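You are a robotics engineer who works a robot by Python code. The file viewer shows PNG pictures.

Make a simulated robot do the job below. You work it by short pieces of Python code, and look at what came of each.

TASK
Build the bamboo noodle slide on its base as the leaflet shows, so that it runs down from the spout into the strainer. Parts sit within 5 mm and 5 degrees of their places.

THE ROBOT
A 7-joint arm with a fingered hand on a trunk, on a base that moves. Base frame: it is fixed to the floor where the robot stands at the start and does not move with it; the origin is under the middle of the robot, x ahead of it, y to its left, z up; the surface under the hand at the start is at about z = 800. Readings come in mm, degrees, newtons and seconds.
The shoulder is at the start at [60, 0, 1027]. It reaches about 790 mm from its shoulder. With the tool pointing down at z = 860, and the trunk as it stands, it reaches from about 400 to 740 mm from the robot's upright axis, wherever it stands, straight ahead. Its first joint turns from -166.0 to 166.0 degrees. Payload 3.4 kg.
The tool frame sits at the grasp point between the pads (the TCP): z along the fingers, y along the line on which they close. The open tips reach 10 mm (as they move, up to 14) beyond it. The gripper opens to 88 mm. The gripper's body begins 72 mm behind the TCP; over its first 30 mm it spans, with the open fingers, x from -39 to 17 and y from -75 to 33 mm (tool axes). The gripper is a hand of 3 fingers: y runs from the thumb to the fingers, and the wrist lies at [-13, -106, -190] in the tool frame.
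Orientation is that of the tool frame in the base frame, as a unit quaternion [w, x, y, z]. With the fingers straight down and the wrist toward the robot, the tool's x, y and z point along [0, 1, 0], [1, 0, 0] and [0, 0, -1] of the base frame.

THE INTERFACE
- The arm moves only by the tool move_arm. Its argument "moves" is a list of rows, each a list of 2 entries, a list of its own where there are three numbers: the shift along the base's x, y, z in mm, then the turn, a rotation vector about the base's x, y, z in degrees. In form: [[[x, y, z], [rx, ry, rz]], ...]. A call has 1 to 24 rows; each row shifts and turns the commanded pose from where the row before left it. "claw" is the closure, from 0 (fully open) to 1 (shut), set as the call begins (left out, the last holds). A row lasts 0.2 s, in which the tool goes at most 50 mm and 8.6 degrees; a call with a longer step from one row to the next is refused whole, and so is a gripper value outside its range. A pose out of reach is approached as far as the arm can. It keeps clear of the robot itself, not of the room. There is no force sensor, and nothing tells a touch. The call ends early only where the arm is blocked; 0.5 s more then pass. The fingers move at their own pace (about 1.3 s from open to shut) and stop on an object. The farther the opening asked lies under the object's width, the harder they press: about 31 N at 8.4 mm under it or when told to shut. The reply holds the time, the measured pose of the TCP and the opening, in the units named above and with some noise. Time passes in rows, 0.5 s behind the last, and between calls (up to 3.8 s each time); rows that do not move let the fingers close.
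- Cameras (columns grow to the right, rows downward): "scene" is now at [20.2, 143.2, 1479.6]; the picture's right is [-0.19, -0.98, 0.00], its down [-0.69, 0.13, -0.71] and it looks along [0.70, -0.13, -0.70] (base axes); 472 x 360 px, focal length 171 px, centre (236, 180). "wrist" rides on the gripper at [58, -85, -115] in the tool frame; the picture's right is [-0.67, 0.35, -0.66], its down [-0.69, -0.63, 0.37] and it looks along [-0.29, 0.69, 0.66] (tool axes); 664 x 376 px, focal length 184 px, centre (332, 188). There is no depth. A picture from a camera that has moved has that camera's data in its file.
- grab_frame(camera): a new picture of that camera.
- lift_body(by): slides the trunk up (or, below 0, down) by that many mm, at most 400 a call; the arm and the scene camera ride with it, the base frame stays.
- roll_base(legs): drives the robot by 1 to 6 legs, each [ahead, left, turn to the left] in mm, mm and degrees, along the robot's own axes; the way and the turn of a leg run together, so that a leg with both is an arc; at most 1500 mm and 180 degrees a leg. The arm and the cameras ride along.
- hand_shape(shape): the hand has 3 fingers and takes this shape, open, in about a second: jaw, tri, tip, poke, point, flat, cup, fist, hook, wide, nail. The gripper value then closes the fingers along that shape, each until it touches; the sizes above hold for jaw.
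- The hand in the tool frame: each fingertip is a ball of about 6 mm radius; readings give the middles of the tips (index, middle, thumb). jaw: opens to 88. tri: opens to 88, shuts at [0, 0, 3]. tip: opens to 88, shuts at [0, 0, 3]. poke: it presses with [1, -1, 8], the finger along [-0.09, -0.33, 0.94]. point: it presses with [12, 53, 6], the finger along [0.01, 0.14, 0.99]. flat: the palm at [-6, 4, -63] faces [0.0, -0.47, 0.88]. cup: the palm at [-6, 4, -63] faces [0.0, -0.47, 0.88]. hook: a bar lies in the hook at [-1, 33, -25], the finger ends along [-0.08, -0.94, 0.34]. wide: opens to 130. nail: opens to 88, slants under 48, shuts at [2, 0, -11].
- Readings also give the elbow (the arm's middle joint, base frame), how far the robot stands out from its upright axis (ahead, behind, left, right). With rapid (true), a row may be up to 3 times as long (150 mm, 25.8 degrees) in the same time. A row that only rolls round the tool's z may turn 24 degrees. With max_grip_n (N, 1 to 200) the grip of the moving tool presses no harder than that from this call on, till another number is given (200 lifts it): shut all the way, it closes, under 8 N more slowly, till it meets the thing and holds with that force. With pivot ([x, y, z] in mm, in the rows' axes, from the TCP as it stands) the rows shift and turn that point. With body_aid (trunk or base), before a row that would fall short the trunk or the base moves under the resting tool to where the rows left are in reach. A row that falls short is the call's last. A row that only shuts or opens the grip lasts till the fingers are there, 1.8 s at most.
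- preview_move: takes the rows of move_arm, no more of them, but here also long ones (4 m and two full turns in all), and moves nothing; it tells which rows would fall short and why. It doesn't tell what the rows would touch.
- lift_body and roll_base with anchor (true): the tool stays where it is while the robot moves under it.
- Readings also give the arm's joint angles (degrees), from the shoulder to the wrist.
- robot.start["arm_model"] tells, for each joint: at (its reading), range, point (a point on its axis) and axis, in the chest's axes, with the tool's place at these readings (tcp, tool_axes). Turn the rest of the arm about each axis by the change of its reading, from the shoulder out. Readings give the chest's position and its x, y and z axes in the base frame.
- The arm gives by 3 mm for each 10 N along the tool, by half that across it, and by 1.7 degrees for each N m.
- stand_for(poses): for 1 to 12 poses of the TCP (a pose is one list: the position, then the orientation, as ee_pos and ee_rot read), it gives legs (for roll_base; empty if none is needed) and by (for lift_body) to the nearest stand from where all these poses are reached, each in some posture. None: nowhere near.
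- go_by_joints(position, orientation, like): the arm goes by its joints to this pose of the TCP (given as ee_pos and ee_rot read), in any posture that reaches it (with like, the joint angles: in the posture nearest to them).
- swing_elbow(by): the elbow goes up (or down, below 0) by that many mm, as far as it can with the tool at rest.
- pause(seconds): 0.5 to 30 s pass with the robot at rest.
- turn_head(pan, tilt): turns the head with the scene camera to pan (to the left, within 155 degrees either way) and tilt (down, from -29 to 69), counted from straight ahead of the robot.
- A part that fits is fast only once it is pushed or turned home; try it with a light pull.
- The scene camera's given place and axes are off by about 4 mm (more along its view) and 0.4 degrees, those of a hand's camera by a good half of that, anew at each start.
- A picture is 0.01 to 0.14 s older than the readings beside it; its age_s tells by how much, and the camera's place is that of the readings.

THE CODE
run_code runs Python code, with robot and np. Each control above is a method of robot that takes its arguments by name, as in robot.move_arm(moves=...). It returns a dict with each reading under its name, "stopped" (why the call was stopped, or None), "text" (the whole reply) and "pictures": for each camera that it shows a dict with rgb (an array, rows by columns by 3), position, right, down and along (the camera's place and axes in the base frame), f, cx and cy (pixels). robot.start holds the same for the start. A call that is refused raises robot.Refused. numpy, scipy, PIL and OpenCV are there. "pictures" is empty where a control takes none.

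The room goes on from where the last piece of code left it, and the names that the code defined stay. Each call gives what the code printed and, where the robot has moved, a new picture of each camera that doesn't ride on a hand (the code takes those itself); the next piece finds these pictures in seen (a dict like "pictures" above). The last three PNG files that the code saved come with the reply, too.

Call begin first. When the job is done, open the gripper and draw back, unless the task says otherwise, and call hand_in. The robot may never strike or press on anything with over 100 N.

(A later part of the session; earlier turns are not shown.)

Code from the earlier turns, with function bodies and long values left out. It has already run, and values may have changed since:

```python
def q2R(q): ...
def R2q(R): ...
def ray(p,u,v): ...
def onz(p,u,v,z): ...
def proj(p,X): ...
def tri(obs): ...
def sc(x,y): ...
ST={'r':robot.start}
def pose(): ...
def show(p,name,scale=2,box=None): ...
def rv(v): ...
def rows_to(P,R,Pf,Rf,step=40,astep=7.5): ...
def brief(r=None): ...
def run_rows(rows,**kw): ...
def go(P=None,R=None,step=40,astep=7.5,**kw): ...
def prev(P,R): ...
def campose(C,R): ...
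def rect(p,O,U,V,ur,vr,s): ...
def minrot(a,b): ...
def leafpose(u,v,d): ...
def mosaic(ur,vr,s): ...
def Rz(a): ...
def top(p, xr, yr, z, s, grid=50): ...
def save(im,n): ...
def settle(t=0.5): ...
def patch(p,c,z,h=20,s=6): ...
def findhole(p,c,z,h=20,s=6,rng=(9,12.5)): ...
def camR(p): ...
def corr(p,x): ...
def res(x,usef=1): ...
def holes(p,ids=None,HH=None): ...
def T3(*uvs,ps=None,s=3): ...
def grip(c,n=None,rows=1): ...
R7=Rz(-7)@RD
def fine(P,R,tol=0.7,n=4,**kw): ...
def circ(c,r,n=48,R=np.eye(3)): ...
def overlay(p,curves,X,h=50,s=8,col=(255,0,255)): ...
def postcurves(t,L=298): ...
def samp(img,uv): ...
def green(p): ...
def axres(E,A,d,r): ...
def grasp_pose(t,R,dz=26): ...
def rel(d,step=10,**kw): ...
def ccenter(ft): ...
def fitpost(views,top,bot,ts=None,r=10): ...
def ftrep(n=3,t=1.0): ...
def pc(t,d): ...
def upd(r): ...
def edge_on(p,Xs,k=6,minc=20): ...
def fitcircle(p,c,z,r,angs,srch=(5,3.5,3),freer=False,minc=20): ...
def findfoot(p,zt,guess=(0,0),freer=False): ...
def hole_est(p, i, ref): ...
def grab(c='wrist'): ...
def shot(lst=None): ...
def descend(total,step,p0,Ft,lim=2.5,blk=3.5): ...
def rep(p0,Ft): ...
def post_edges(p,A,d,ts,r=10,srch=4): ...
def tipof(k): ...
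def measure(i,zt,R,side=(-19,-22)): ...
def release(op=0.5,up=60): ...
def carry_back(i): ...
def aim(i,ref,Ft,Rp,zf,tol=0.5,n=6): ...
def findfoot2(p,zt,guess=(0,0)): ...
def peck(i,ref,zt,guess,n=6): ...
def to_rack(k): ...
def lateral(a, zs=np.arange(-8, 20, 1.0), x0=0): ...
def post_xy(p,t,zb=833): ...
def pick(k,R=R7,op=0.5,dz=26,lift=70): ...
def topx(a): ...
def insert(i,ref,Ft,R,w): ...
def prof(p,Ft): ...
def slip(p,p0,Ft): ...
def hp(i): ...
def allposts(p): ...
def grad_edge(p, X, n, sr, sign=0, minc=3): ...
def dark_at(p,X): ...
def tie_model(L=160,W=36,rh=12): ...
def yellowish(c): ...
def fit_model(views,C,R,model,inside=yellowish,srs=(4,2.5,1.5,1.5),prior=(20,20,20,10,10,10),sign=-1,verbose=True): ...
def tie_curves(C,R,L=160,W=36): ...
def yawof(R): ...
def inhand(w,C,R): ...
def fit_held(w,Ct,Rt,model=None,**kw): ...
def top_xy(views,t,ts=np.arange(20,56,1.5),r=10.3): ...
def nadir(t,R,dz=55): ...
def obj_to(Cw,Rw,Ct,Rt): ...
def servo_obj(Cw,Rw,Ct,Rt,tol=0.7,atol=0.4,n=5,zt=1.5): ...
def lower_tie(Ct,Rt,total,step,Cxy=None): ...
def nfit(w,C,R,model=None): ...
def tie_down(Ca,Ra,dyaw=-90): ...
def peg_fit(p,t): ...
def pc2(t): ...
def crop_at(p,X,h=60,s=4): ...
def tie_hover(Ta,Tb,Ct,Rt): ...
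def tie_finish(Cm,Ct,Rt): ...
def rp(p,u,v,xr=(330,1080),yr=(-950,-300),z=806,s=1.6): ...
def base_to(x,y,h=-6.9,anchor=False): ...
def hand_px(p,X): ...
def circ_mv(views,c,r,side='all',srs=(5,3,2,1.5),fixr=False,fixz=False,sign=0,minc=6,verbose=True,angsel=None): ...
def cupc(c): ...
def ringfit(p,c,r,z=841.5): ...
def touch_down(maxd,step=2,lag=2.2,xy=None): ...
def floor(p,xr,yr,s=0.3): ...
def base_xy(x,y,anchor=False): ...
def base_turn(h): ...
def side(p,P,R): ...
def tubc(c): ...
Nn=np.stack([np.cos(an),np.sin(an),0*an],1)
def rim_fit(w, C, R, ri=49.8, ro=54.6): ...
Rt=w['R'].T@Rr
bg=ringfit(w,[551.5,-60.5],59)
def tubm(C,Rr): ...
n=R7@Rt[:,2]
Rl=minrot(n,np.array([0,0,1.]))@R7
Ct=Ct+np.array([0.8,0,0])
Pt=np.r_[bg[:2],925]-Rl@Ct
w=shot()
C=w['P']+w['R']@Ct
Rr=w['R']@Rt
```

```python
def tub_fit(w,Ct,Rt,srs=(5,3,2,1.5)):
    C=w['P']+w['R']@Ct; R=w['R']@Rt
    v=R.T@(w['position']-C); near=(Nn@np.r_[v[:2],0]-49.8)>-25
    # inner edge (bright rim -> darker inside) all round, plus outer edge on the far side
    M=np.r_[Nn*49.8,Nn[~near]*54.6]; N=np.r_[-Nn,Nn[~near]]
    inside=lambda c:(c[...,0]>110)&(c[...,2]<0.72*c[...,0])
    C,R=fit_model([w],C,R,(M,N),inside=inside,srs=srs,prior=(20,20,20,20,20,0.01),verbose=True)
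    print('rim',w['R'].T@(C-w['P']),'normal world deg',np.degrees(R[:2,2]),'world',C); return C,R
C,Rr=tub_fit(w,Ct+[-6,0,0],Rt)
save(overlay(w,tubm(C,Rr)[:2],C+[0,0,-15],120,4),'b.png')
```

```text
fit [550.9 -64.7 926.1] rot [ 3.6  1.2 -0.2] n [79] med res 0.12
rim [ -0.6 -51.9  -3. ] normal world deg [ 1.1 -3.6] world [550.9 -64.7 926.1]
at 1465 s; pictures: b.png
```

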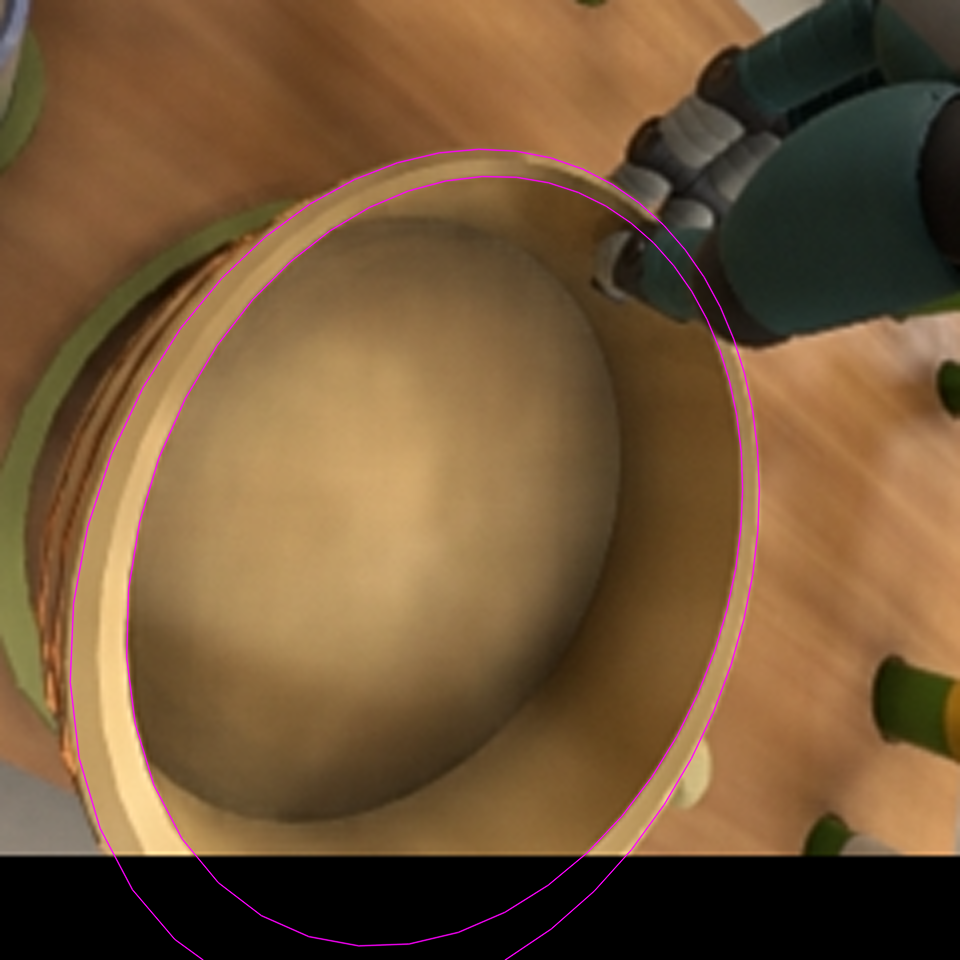

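```python
Ct=w['R'].T@(C-w['P']); Rt=w['R'].T@Rr
B=C-45*Rr[:,2]; d=np.r_[bg[:2],852]-B; print(d)
rel(d,5)
w=shot(); C,Rr=tub_fit(w,Ct,Rt); Ct=w['R'].T@(C-w['P']); Rt=w['R'].T@Rr
B=C-45*Rr[:,2]; print('bottom',B,B-bg)
save(overlay(w,tubm(C,Rr)[:2]+[circ(bg,56.5),circ(bg,61.5)],C+[0,0,-15],120,4),'b.png')
```

```text
[  0.9   2.1 -29.2]
fit [548.  -58.7 900.1] rot [ 4.2 -1.7 -0. ] n [38] med res 0.14
rim [  5.2 -53.8  -5.6] normal world deg [-1.7 -4.2] world [548.  -58.7 900.1]
bottom [549.4 -55.4 855.3] [-1.5  4.3 13.8]
at 1468 s; pictures: scene, b.png
```

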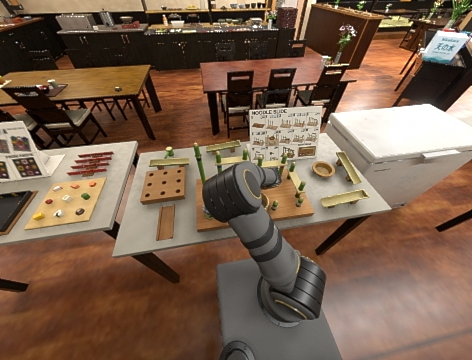

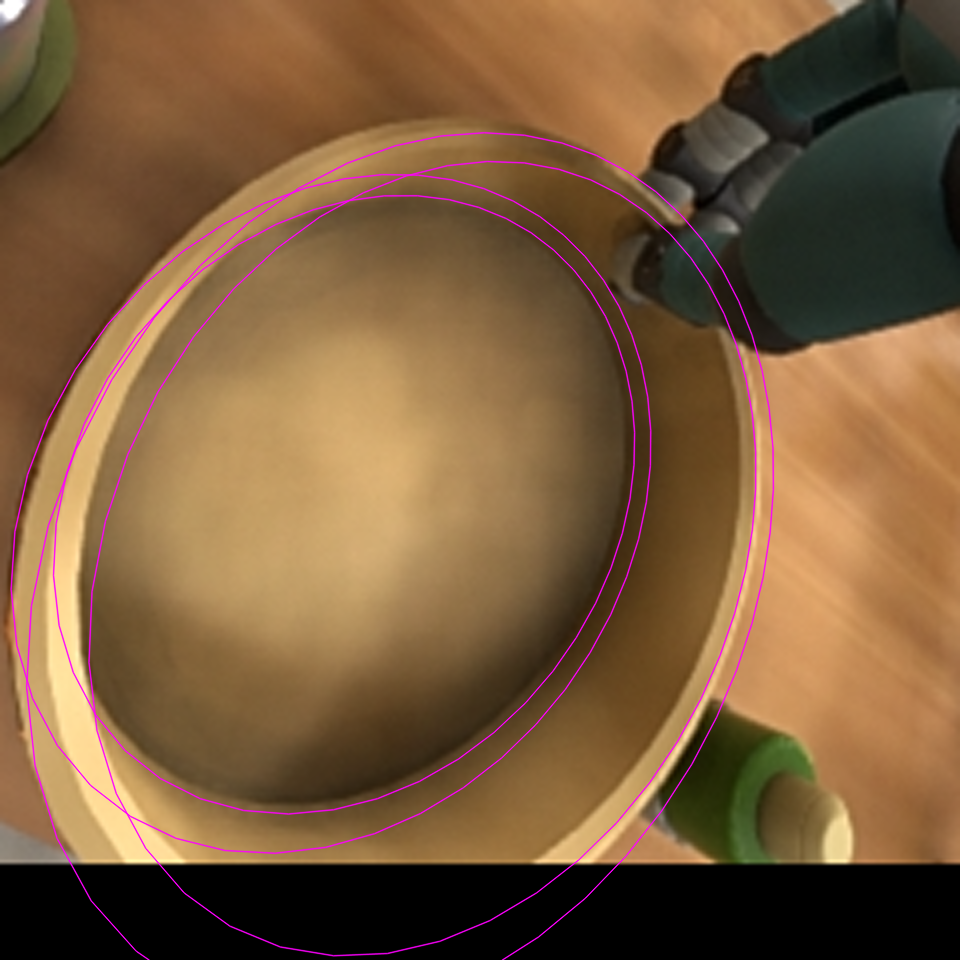

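```python
def tub_fit2(w,Rt):
    best=None
    for x0 in (-8,-4,0,4,8,12):
        C=w['P']+w['R']@np.array([x0,-51.8,-2.5]); R=w['R']@Rt
        v=R.T@(w['position']-C); near=(Nn@np.r_[v[:2],0]-49.8)>-25
        M=np.r_[Nn*49.8,Nn[~near]*54.6]; N=np.r_[-Nn,Nn[~near]]
        inside=lambda c:(c[...,0]>100)&(c[...,2]<0.72*c[...,0])
        try: C,R=fit_model([w],C,R,(M,N),inside=inside,srs=(4,2.5,1.5),prior=(20,20,20,20,20,0.01),verbose=False)
        except Exception as e: continue
        off,mm=grad_edge(w,C+M@R.T,N@R.T,0.7,-1,minc=6); ok=~np.isnan(off); sc=np.sqrt(mm[ok]).sum()
        if best is None or sc>best[0]: best=(sc,C,R,ok.sum())
    sc,C,R,n=best
    print('n',n,'rim tool',w['R'].T@(C-w['P']),'normal deg',np.degrees(R[:2,2]),'bottom-ring',C-45*R[:,2]-bg); return C,R
ims=[]
for i in range(4):
    w=shot(); C,Rr=tub_fit2(w,Rt); ims.append(overlay(w,tubm(C,Rr)[:2],w['P']+w['R']@Ct+[0,0,-15],110,2))
    upd(robot.pause(seconds=0.6))
save(np.vstack([np.hstack(ims[:2]),np.hstack(ims[2:])]),'b.png')
```

```text
n 84 rim tool [  8.7 -51.2  -3.1] normal deg [ 1.6 -1.6] bottom-ring [-1.4  5.6 11.1]
n 82 rim tool [  8.2 -51.2  -3.3] normal deg [ 1.8 -2.1] bottom-ring [-1.6  5.5 11.3]
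n 82 rim tool [  5.9 -51.5  -2.8] normal deg [ 1.  -3.6] bottom-ring [-1.6  4.4 10.9]
n 73 rim tool [  5.9 -51.4  -2.1] normal deg [ 1.4 -2.8] bottom-ring [-1.9  3.8 10.1]
at 1472 s; pictures: scene, b.png
```

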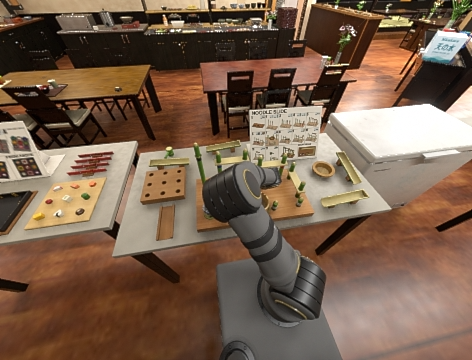

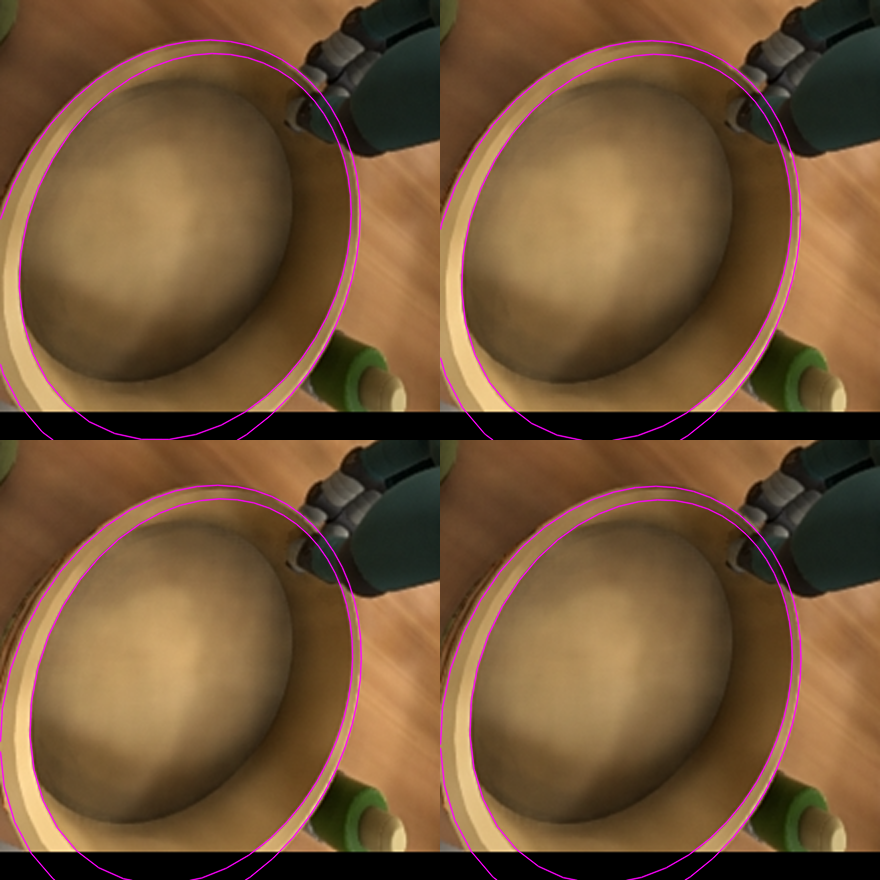

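```python
for zt in (847,843,839):
    e=C-45*Rr[:,2]-bg
    d=np.r_[-0.8*e[:2],zt-(bg[2]+e[2])]; rel(d,3); upd(robot.pause(seconds=0.5))
    w=shot(); C,Rr=tub_fit2(w,Rt); print(pose()[0])
save(overlay(w,tubm(C,Rr)[:2]+[circ(bg,56.5),circ(bg,61.5)],C+[0,0,-15],130,3),'b.png')
```

```text
n 82 rim tool [  6.  -51.5  -2.8] normal deg [ 1.3 -3.3] bottom-ring [1.3 2.  7.4]
[603.6 -74.3 884.2]
n 87 rim tool [  5.8 -51.6  -3.5] normal deg [ 1.3 -3.3] bottom-ring [ 1.9  0.5 -0.4]
[602.1 -74.7 878.3]
n 84 rim tool [  5.9 -51.6  -3.6] normal deg [ 2.  -1.9] bottom-ring [ 0.3 -1.7 -1.8]
[601.2 -75.6 876.6]
at 1478 s; pictures: scene, b.png
```

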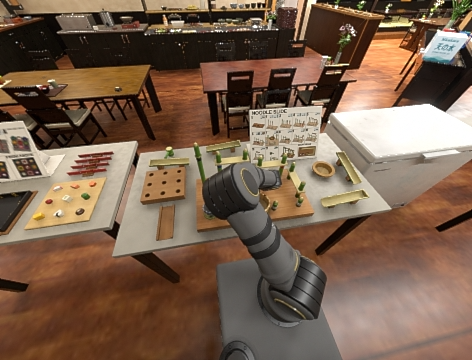

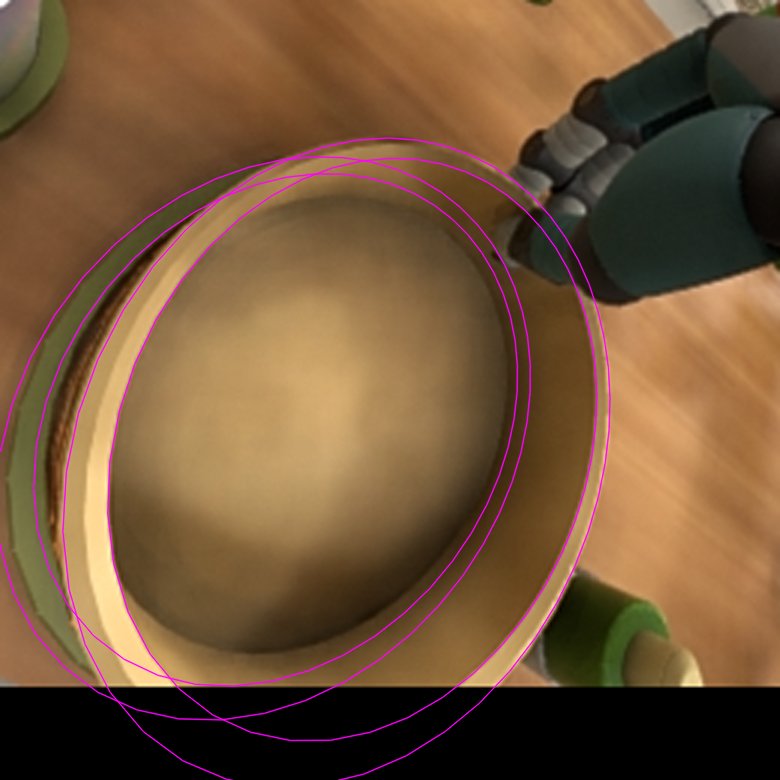

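```python
rel([0,0,-3],1.5); upd(robot.pause(seconds=0.5))
w=shot(); C,Rr=tub_fit2(w,Rt); print(pose()[0])
grip(0.88,n=200); grip(0.68)
rel([0,0,15],5); rel([0,0,35],12)
V=[]; w=shot(V)
for P in ([560,-40,950],[600,-90,950],[540,-100,960]):
    go(P,R7,step=20); shot(V)
tb,r=circ_mv(V,[551,-60.5,882],54.6,side='far',fixr=True)
for p in V:
    try: ringfit(p,bg,59)
    except Exception as e: print('x')
ims=[overlay(p,tubc(tb)+[circ(bg,61.5)],tb-[0,0,15],110,2) for p in V]
save(np.vstack([np.hstack(ims[:2]),np.hstack(ims[2:])]),'b.png')
```

```text
n 82 rim tool [  6.2 -51.6  -4.7] normal deg [ 2.6 -1.2] bottom-ring [-1.4 -2.1 -1.3]
[601.  -75.2 875.7]
circle [549.7 -60.9 877.3] r 54.6 [51, 28, 63, 43] med 0.52
ring [549.2 -61.2] 3 mean -0.00 sd 0.11
ring [551.1 -60.3] 12 mean 0.00 sd 0.09
ring [550.9 -60.9] 5 mean 0.00 sd 0.09
ring [551.7 -60.4] 6 mean 0.00 sd 0.09
at 1490 s; pictures: scene, b.png
```

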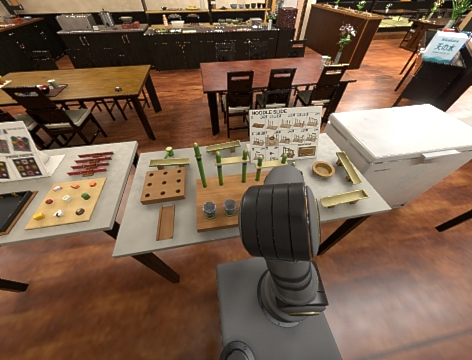

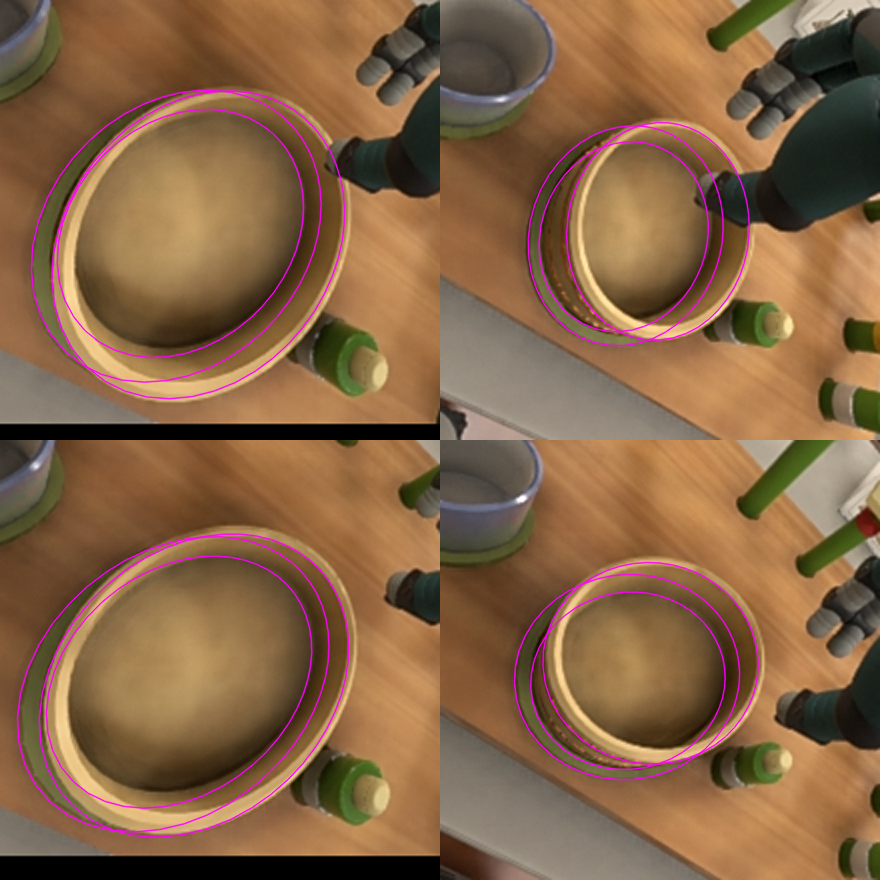

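```python
M=Nn*49.8; N=-Nn
C,Rr=fit_model(V,[551,-61,883],np.eye(3),(M,N),inside=lambda c:(c[...,0]>100)&(c[...,2]<0.72*c[...,0]),srs=(3,2,1.5,1.5),prior=(20,20,20,20,20,0.01))
tb=C.copy()
ims=[overlay(p,tubm(C,Rr)[:2],tb-[0,0,15],110,2) for p in V]
save(np.vstack([np.hstack(ims[:2]),np.hstack(ims[2:])]),'b.png')
```

```text
fit [551.2 -60.9 882. ] rot [-0.3 -0.1  0. ] n [83, 81, 88, 90] med res 0.30
at 1490 s; pictures: b.png
```

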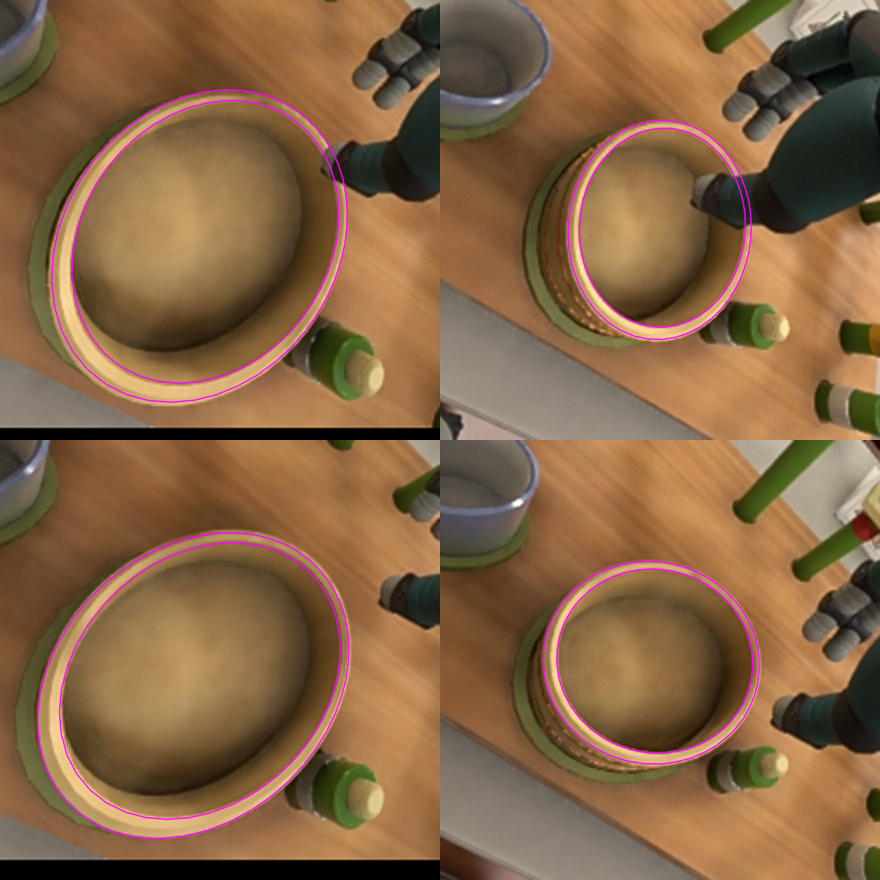

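```python
go([560,-100,1040],R7,step=25,claw=0.15)
base_xy(130,-400)
V=[]
for P in ([620,-510,960],[700,-520,930],[720,-580,920],[640,-580,915]):
    go(P,R7,step=25); shot(V)
brief()
st=np.array([690,-518,836.])
ims=[crop_at(p,st,100,3) for p in V]
save(np.vstack([np.hstack(ims[:2]),np.hstack(ims[2:])]),'b.png')
```

```text
base [129.3, -411.4, -6.0] tcp [549.5, -514.0, 1040.5] [93.9, -32.9, 66.1, 130.5, 68.1, 45.7, -65.1]
t 1502.0 pos [ 641.4 -579.9  916.7] q [0.001, 0.75, 0.662, 0.001] w 76.4 J [146.8 -48.3 115.3 111.2  98.7  44.5 -85.7] elb [ 385.8 -348.8 1257.4] base [129.3, -411.3, -6.0] chestz 1094.8
at 1502 s; pictures: scene, b.png
```

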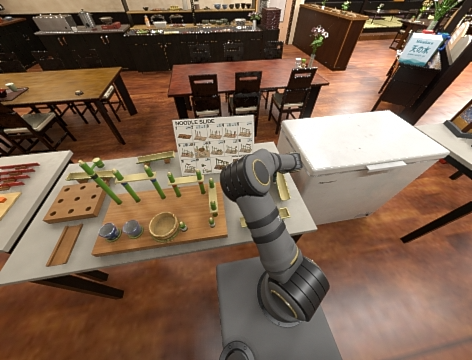

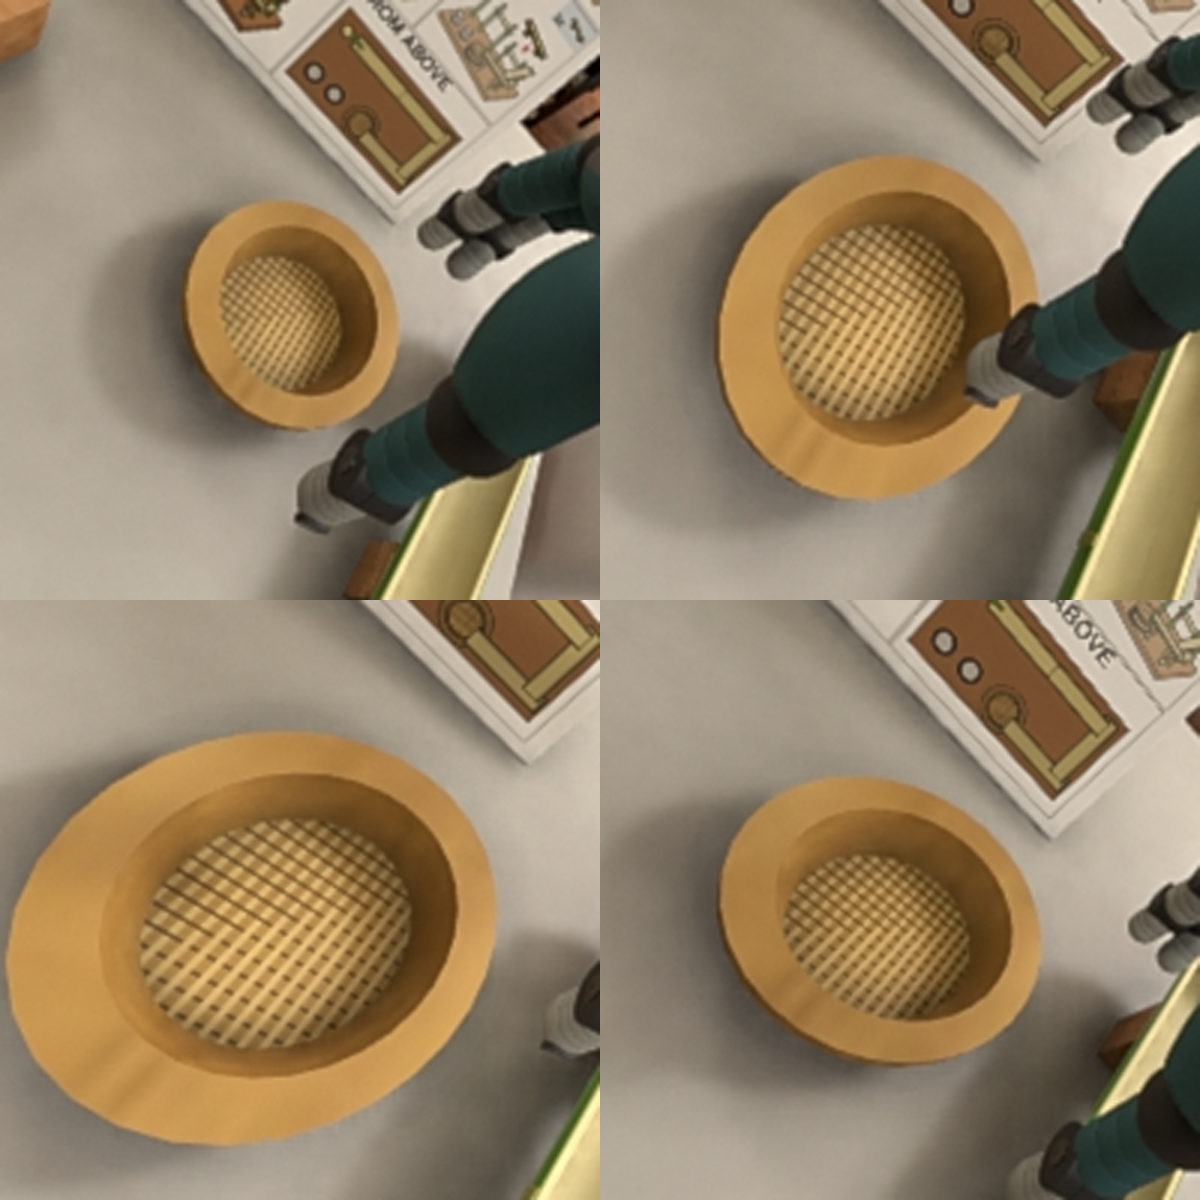

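```python
for z0 in (826,832,838):
    so,ro=circ_mv(V,[690,-518,z0],59,side='far',srs=(8,5,3,2,1.5))
si,ri=circ_mv(V,so,44,side='far',srs=(5,3,2,1.5))
sb,rb=circ_mv(V,np.r_[so[:2],808],38,side='far',srs=(5,3,2,1.5))
ims=[overlay(p,[circ(so,ro),circ(si,ri),circ(sb,rb)],st,100,3) for p in V]
save(np.vstack([np.hstack(ims[:2]),np.hstack(ims[2:])]),'b.png')
```

```text
circle [ 695.1 -521.6  802. ] r 67.2 [21, 19, 31, 17] med 0.66
circle [ 689.6 -522.1  833.9] r 60.2 [45, 45, 72, 47] med 0.30
circle [ 689.7 -522.1  833.9] r 60.2 [45, 45, 72, 47] med 0.30
circle [ 689.6 -521.9  834.1] r 45.2 [42, 39, 60, 44] med 0.29
circle [ 686.7 -519.6  817.1] r 32.8 [24, 31, 36, 30] med 0.64
at 1502 s; pictures: b.png
```

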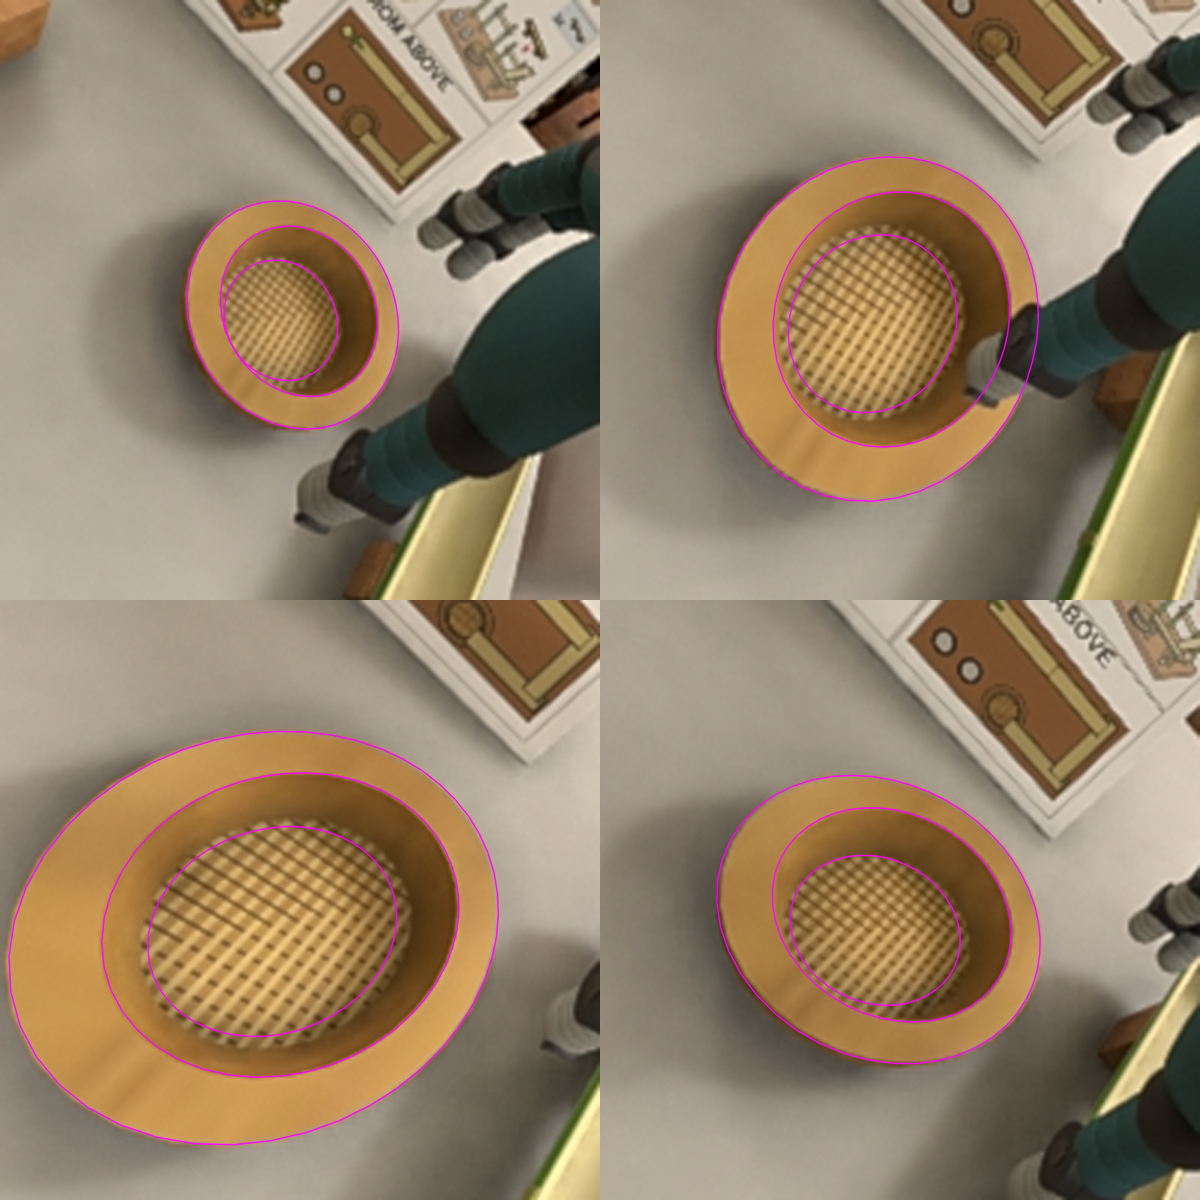

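```python
st=np.array([689.6,-522,834.])
go([600,-520,900],R7,step=25)
r=grip(0.83,rows=2); 
print([k for k in r.keys()])
def tips_tool(r=None):
    r=r or ST['r']; P,R=pose()
    k=[k for k in r if 'tip' in k][0]
    return (np.array(r[k])-P)@R
print(tips_tool(), r['grip_width'])
go([570,-500,860],R7,step=15)
w=shot()
save(overlay(w,[circ(st,60.2),circ(st-[0,0,5],60.2),circ(np.r_[st[:2],802],43)],st-[0,0,10],55,10),'b.png')
save(crop_at(w,st-[0,0,10],55,10),'a.png')
```

```text
['stopped', 'text', 't', 'ee_pos', 'ee_rot', 'grip_width', 'shape', 'fingertips', 'joint angles', 'elbow', "joints allow a turn about the tool's z of", 'trunk travel left (down, up)', 'robot x, y, heading', 'stands out', 'chest position', 'chest axes', 'head pan, tilt', 'pictures']
[[ 455.1 -655.8  894.5]
 [ 452.7 -670.   895.3]
 [ 427.2 -659.9  895.6]] 15.6
at 1507 s; pictures: scene, b.png, a.png
```

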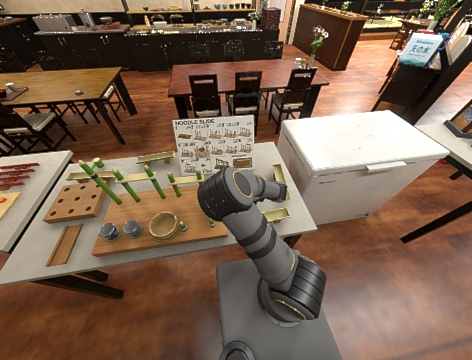

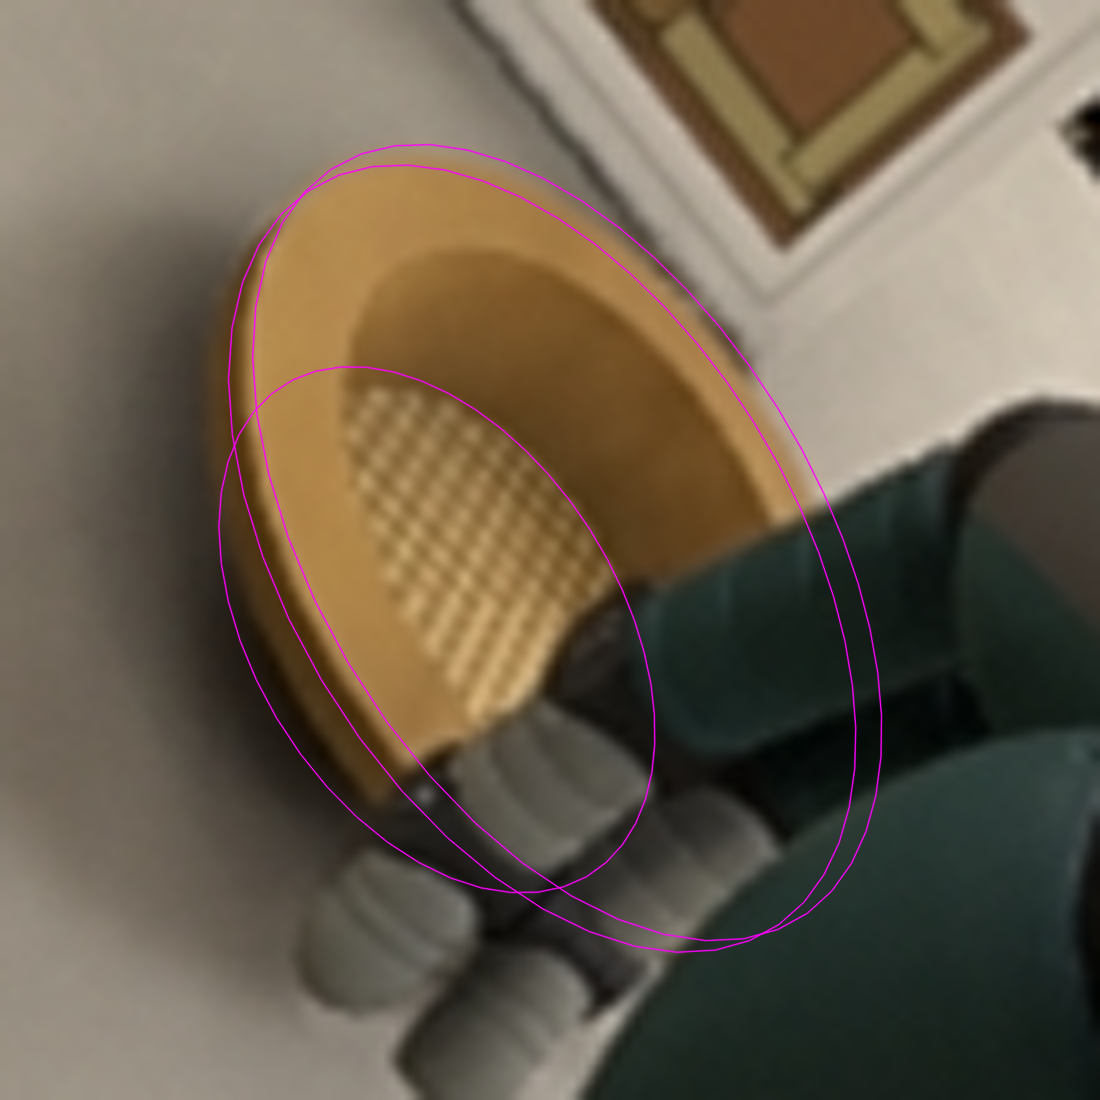

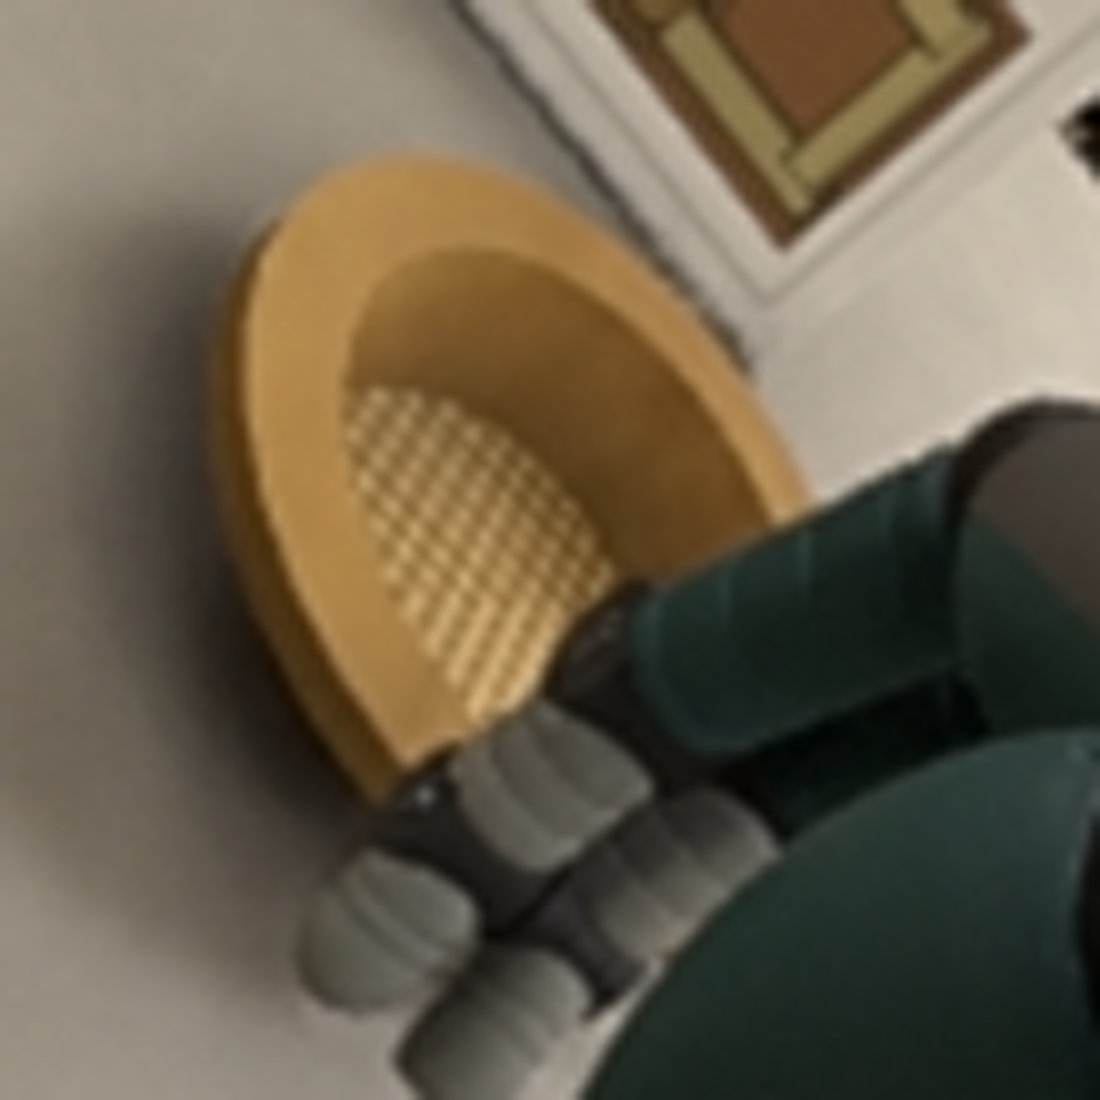

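```python
print(ST['r']['fingertips'])
go([600,-510,900],R7,step=15,claw=0.62)
G=st+R7@np.array([0,52.3,0]); G[2]=833.0
go(G+[0,0,60],R7,step=25); go(G+[0,0,20],R7,step=12); fine(G+[0,0,20],R7)
w=shot(); 
C,Rr=fit_model([w],st,np.eye(3),(np.r_[Nn*45.2,Nn*60.2],np.r_[-Nn,Nn]),inside=lambda c:(c[...,0]>100)&(c[...,2]<0.6*c[...,0]),sign=0,srs=(3,2,1.5),prior=(20,20,0.5,0.1,0.1,0.01))
save(overlay(w,[circ(C,60.2),circ(C,45.2)],C,110,4),'b.png')
print(w['P']-pose()[0])
```

```text
[[7.5, 13.4, 3.3], [-6.9, 12.8, 2.5], [0.0, -13.7, 2.2]]
fit [ 690.2 -521.2  833.8] rot [-0.  0. -0.] n [135] med res 0.12
[0.  0.9 0.6]
at 1515 s; pictures: scene, b.png
```

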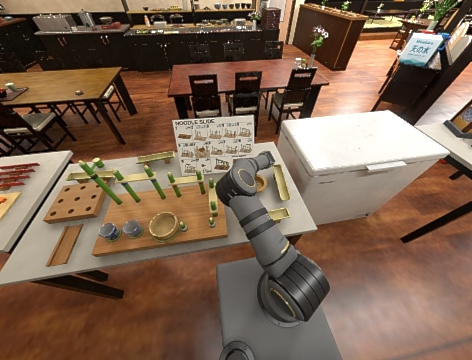

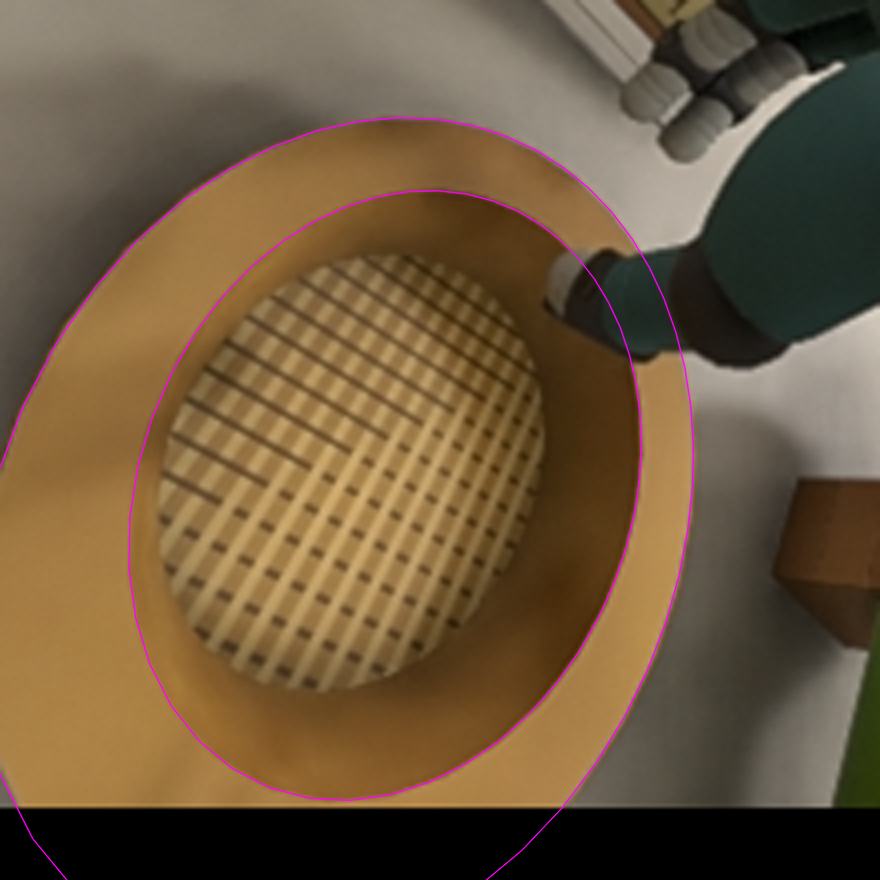

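```python
st=C.copy()
G=st+R7@np.array([0,52.3,0])-[0,0.5,0]; G[2]=831.7
go(G,R7,step=6); print(fine(G,R7,tol=0.6,n=5))
grip(0.76); r=grip(1.0,n=15,rows=3); print(r['grip_width'],r['fingertips'])
SM=(np.r_[Nn*45.2,Nn*60.2],np.r_[-Nn,Nn])
def st_fit(w,Ct,Rt,xs=(0,),verbose=True):
    best=None
    for x0 in xs:
        C=w['P']+w['R']@(Ct+[x0,0,0]); R=w['R']@Rt
        try: C,R=fit_model([w],C,R,SM,inside=lambda c:(c[...,0]>90)&(c[...,2]<0.6*c[...,0]),sign=0,srs=(5,3,2,1.5),prior=(20,20,20,20,20,0.01),verbose=False)
        except Exception: continue
        off,mm=grad_edge(w,C+SM[0]@R.T,SM[1]@R.T,0.7,0,minc=6); ok=~np.isnan(off); sc=np.sqrt(mm[ok]).sum()
        if best is None or sc>best[0]: best=(sc,C,R,ok.sum())
    sc,C,R,n=best
    if verbose: print('n',n,'tool',w['R'].T@(C-w['P']),'normal deg',np.degrees(R[:2,2]),'world',C)
    return C,R
def stm(C,R): return [C+circ(np.zeros(3),60.2)@R.T,C+circ(np.zeros(3),45.2)@R.T]
w=shot(); Ct=w['R'].T@(st-w['P']); Rt=w['R'].T
C,Rr=st_fit(w,Ct,Rt,(-4,0,4)); Ct=w['R'].T@(C-w['P']); Rt=w['R'].T@Rr
i1=overlay(w,stm(C,Rr),C,130,2)
rel([0,0,6],3); w=shot(); C,Rr=st_fit(w,Ct,Rt,(-4,0,4)); Ct=w['R'].T@(C-w['P']); Rt=w['R'].T@Rr
rel([0,0,8],3); w=shot(); C,Rr=st_fit(w,Ct,Rt,(-4,0,4)); Ct=w['R'].T@(C-w['P']); Rt=w['R'].T@Rr
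save(np.hstack([i1,overlay(w,stm(C,Rr),C,130,2)]),'b.png'); print(ST['r']['grip_width'])
```

```text
[ 0.2  0.5 -0.3]
9.7 [[7.2, 9.9, 2.9], [-6.8, 10.0, 2.5], [-0.3, -12.4, 1.6]]
n 120 tool [ -2.3 -52.4  -2. ] normal deg [0.  0.3] world [ 690.4 -522.4  832.7]
n 116 tool [ -2.3 -52.4  -1.9] normal deg [-0.   0.3] world [ 691.  -523.9  838.4]
n 119 tool [ -4.4 -52.4  -1.8] normal deg [-0.2 -1. ] world [ 690.2 -525.7  847.6]
9.2
at 1524 s; pictures: scene, b.png
```

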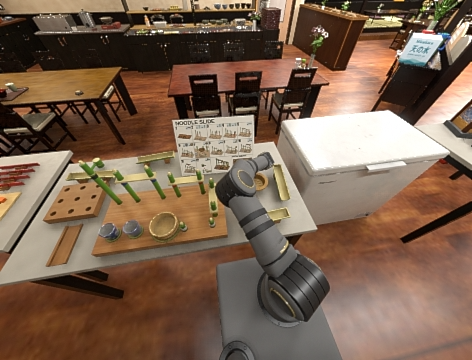

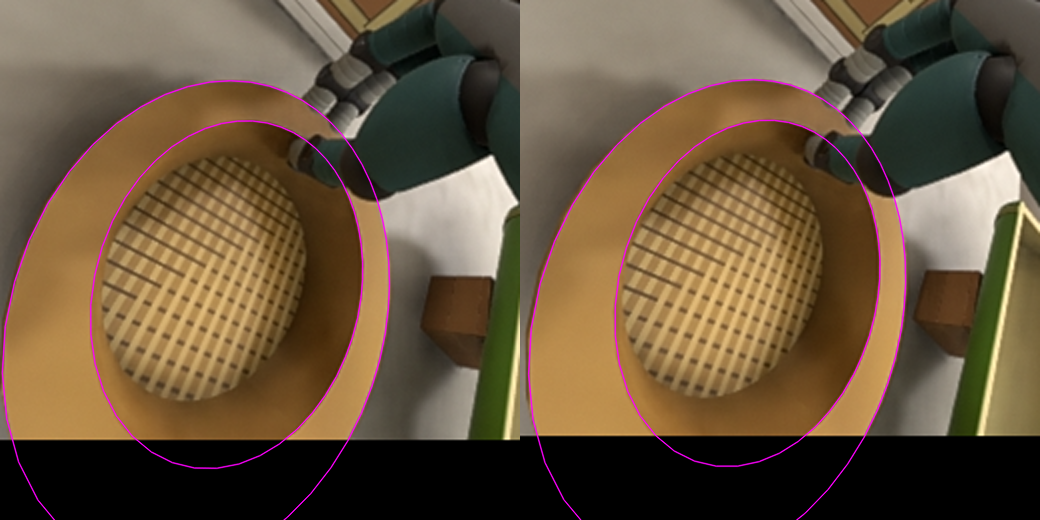

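```python
rel([0,0,40],10); w=shot(); C,Rr=st_fit(w,Ct,Rt,(-6,0,6))
go([620,-520,960],R7,step=15); go([600,-520,1020],R7,step=15)
w=shot(); C,Rr=st_fit(w,Ct,Rt,(-6,0,6)); Ct=w['R'].T@(C-w['P']); Rt=w['R'].T@Rr
print(ST['r']['grip_width'])
assert abs(Ct[2]+2)<4 and abs(Ct[0])<15
base_xy(140,-20)
w=shot(); C,Rr=st_fit(w,Ct,Rt,(-6,0,6)); Ct=w['R'].T@(C-w['P']); Rt=w['R'].T@Rr
brief(); show(w,'a.png',2)
```

```text
n 118 tool [ -3.1 -52.6  -2.1] normal deg [0.4 0.3] world [ 691.2 -524.6  888.2]
n 125 tool [ -1.6 -52.3  -1.7] normal deg [-0.2  0.2] world [ 547.  -512.7 1021.5]
8.2
base [139.4, -24.9, -6.5] tcp [608.8, -137.7, 1021.0] [112.7, -35.7, 85.6, 122.3, 76.3, 45.0, -66.4]
n 117 tool [ -4.3 -52.5  -1.5] normal deg [-0.2  0.3] world [ 555.6 -132.8 1022.3]
t 1533.7 pos [ 608.5 -133.9 1020.9] q [0.0, 0.753, 0.658, 0.002] w 7.9 J [112.6 -35.7  85.6 122.3  76.3  45.  -66.4] elb [ 304.3   86.5 1306.9] base [139.4, -25.0, -6.5] chestz 1096.0
at 1534 s; pictures: scene, a.png
```

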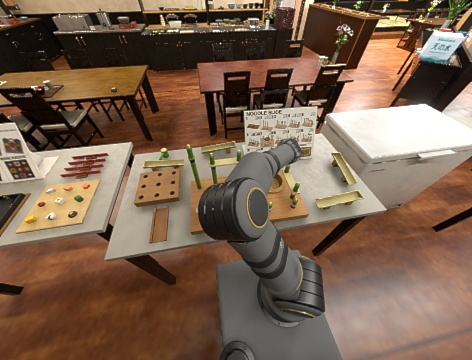

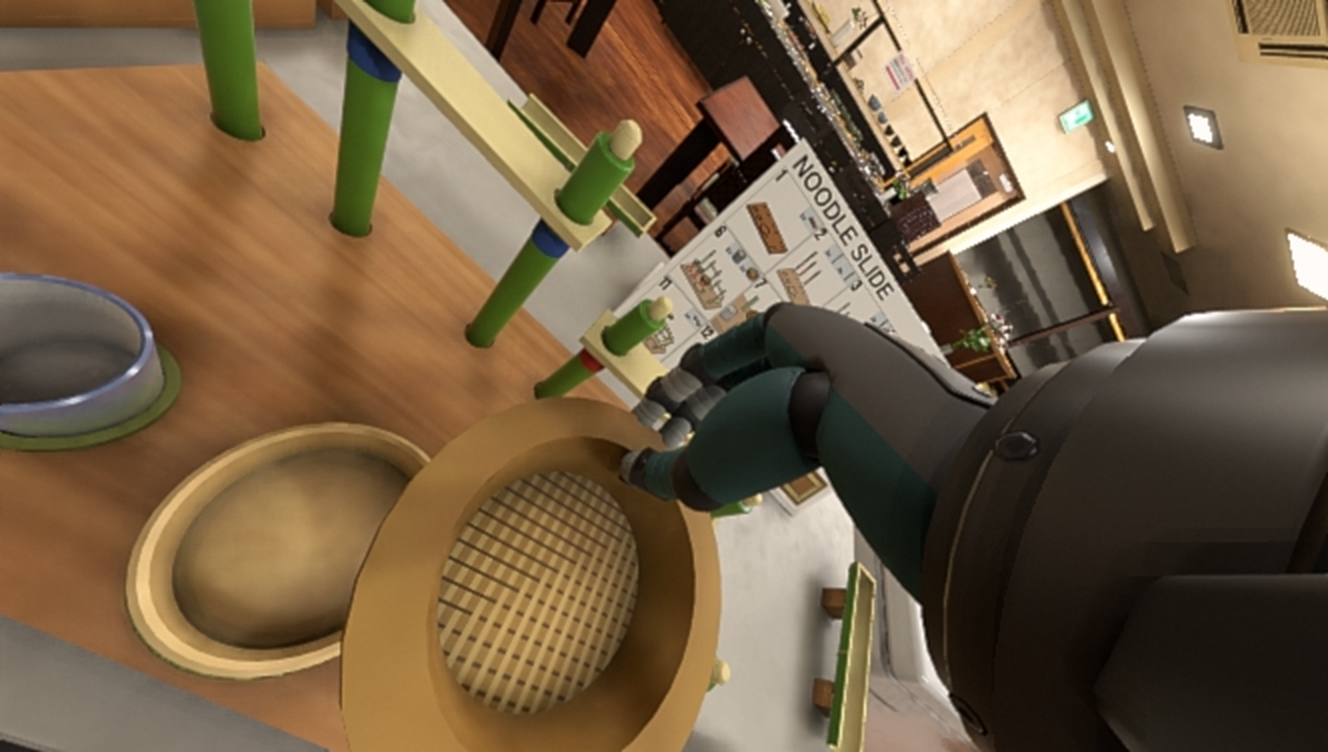

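```python
ins=lambda c:(c[...,0]>100)&(c[...,2]<0.72*c[...,0])
sel=(Nn[:,1]>-0.3)
tb2,_=fit_model([w],tb,np.eye(3),(np.r_[Nn[sel]*49.8,Nn[sel]*54.6],np.r_[-Nn[sel],Nn[sel]]),inside=ins,srs=(4,3,2,1.5),prior=(20,20,0.1,0.05,0.05,0.01))
i1=overlay(w,tubm(tb2,np.eye(3))[:2],tb2,110,3)
Pt=np.r_[tb2[:2],985]-R7@Ct; go(Pt,R7,step=20)
Pt=np.r_[tb2[:2],925]-R7@Ct; go(Pt,R7,step=12); fine(Pt,R7)
w=shot(); C,Rr=st_fit(w,Ct,Rt,(-6,0,6)); Ct=w['R'].T@(C-w['P']); Rt=w['R'].T@Rr; print(ST['r']['grip_width'],C-tb2)
save(np.hstack([i1,overlay(w,stm(C,Rr)+tubm(tb2,np.eye(3))[:1],C,110,3)]),'b.png')
```

```text
fit [550.4 -61.7 882. ] rot [ 0. -0.  0.] n [97] med res 0.23
n 123 tool [ -4.6 -52.8   0. ] normal deg [-2.   0.6] world [549.5 -61.  924.6]
8.0 [-0.9  0.7 42.6]
at 1540 s; pictures: scene, b.png
```

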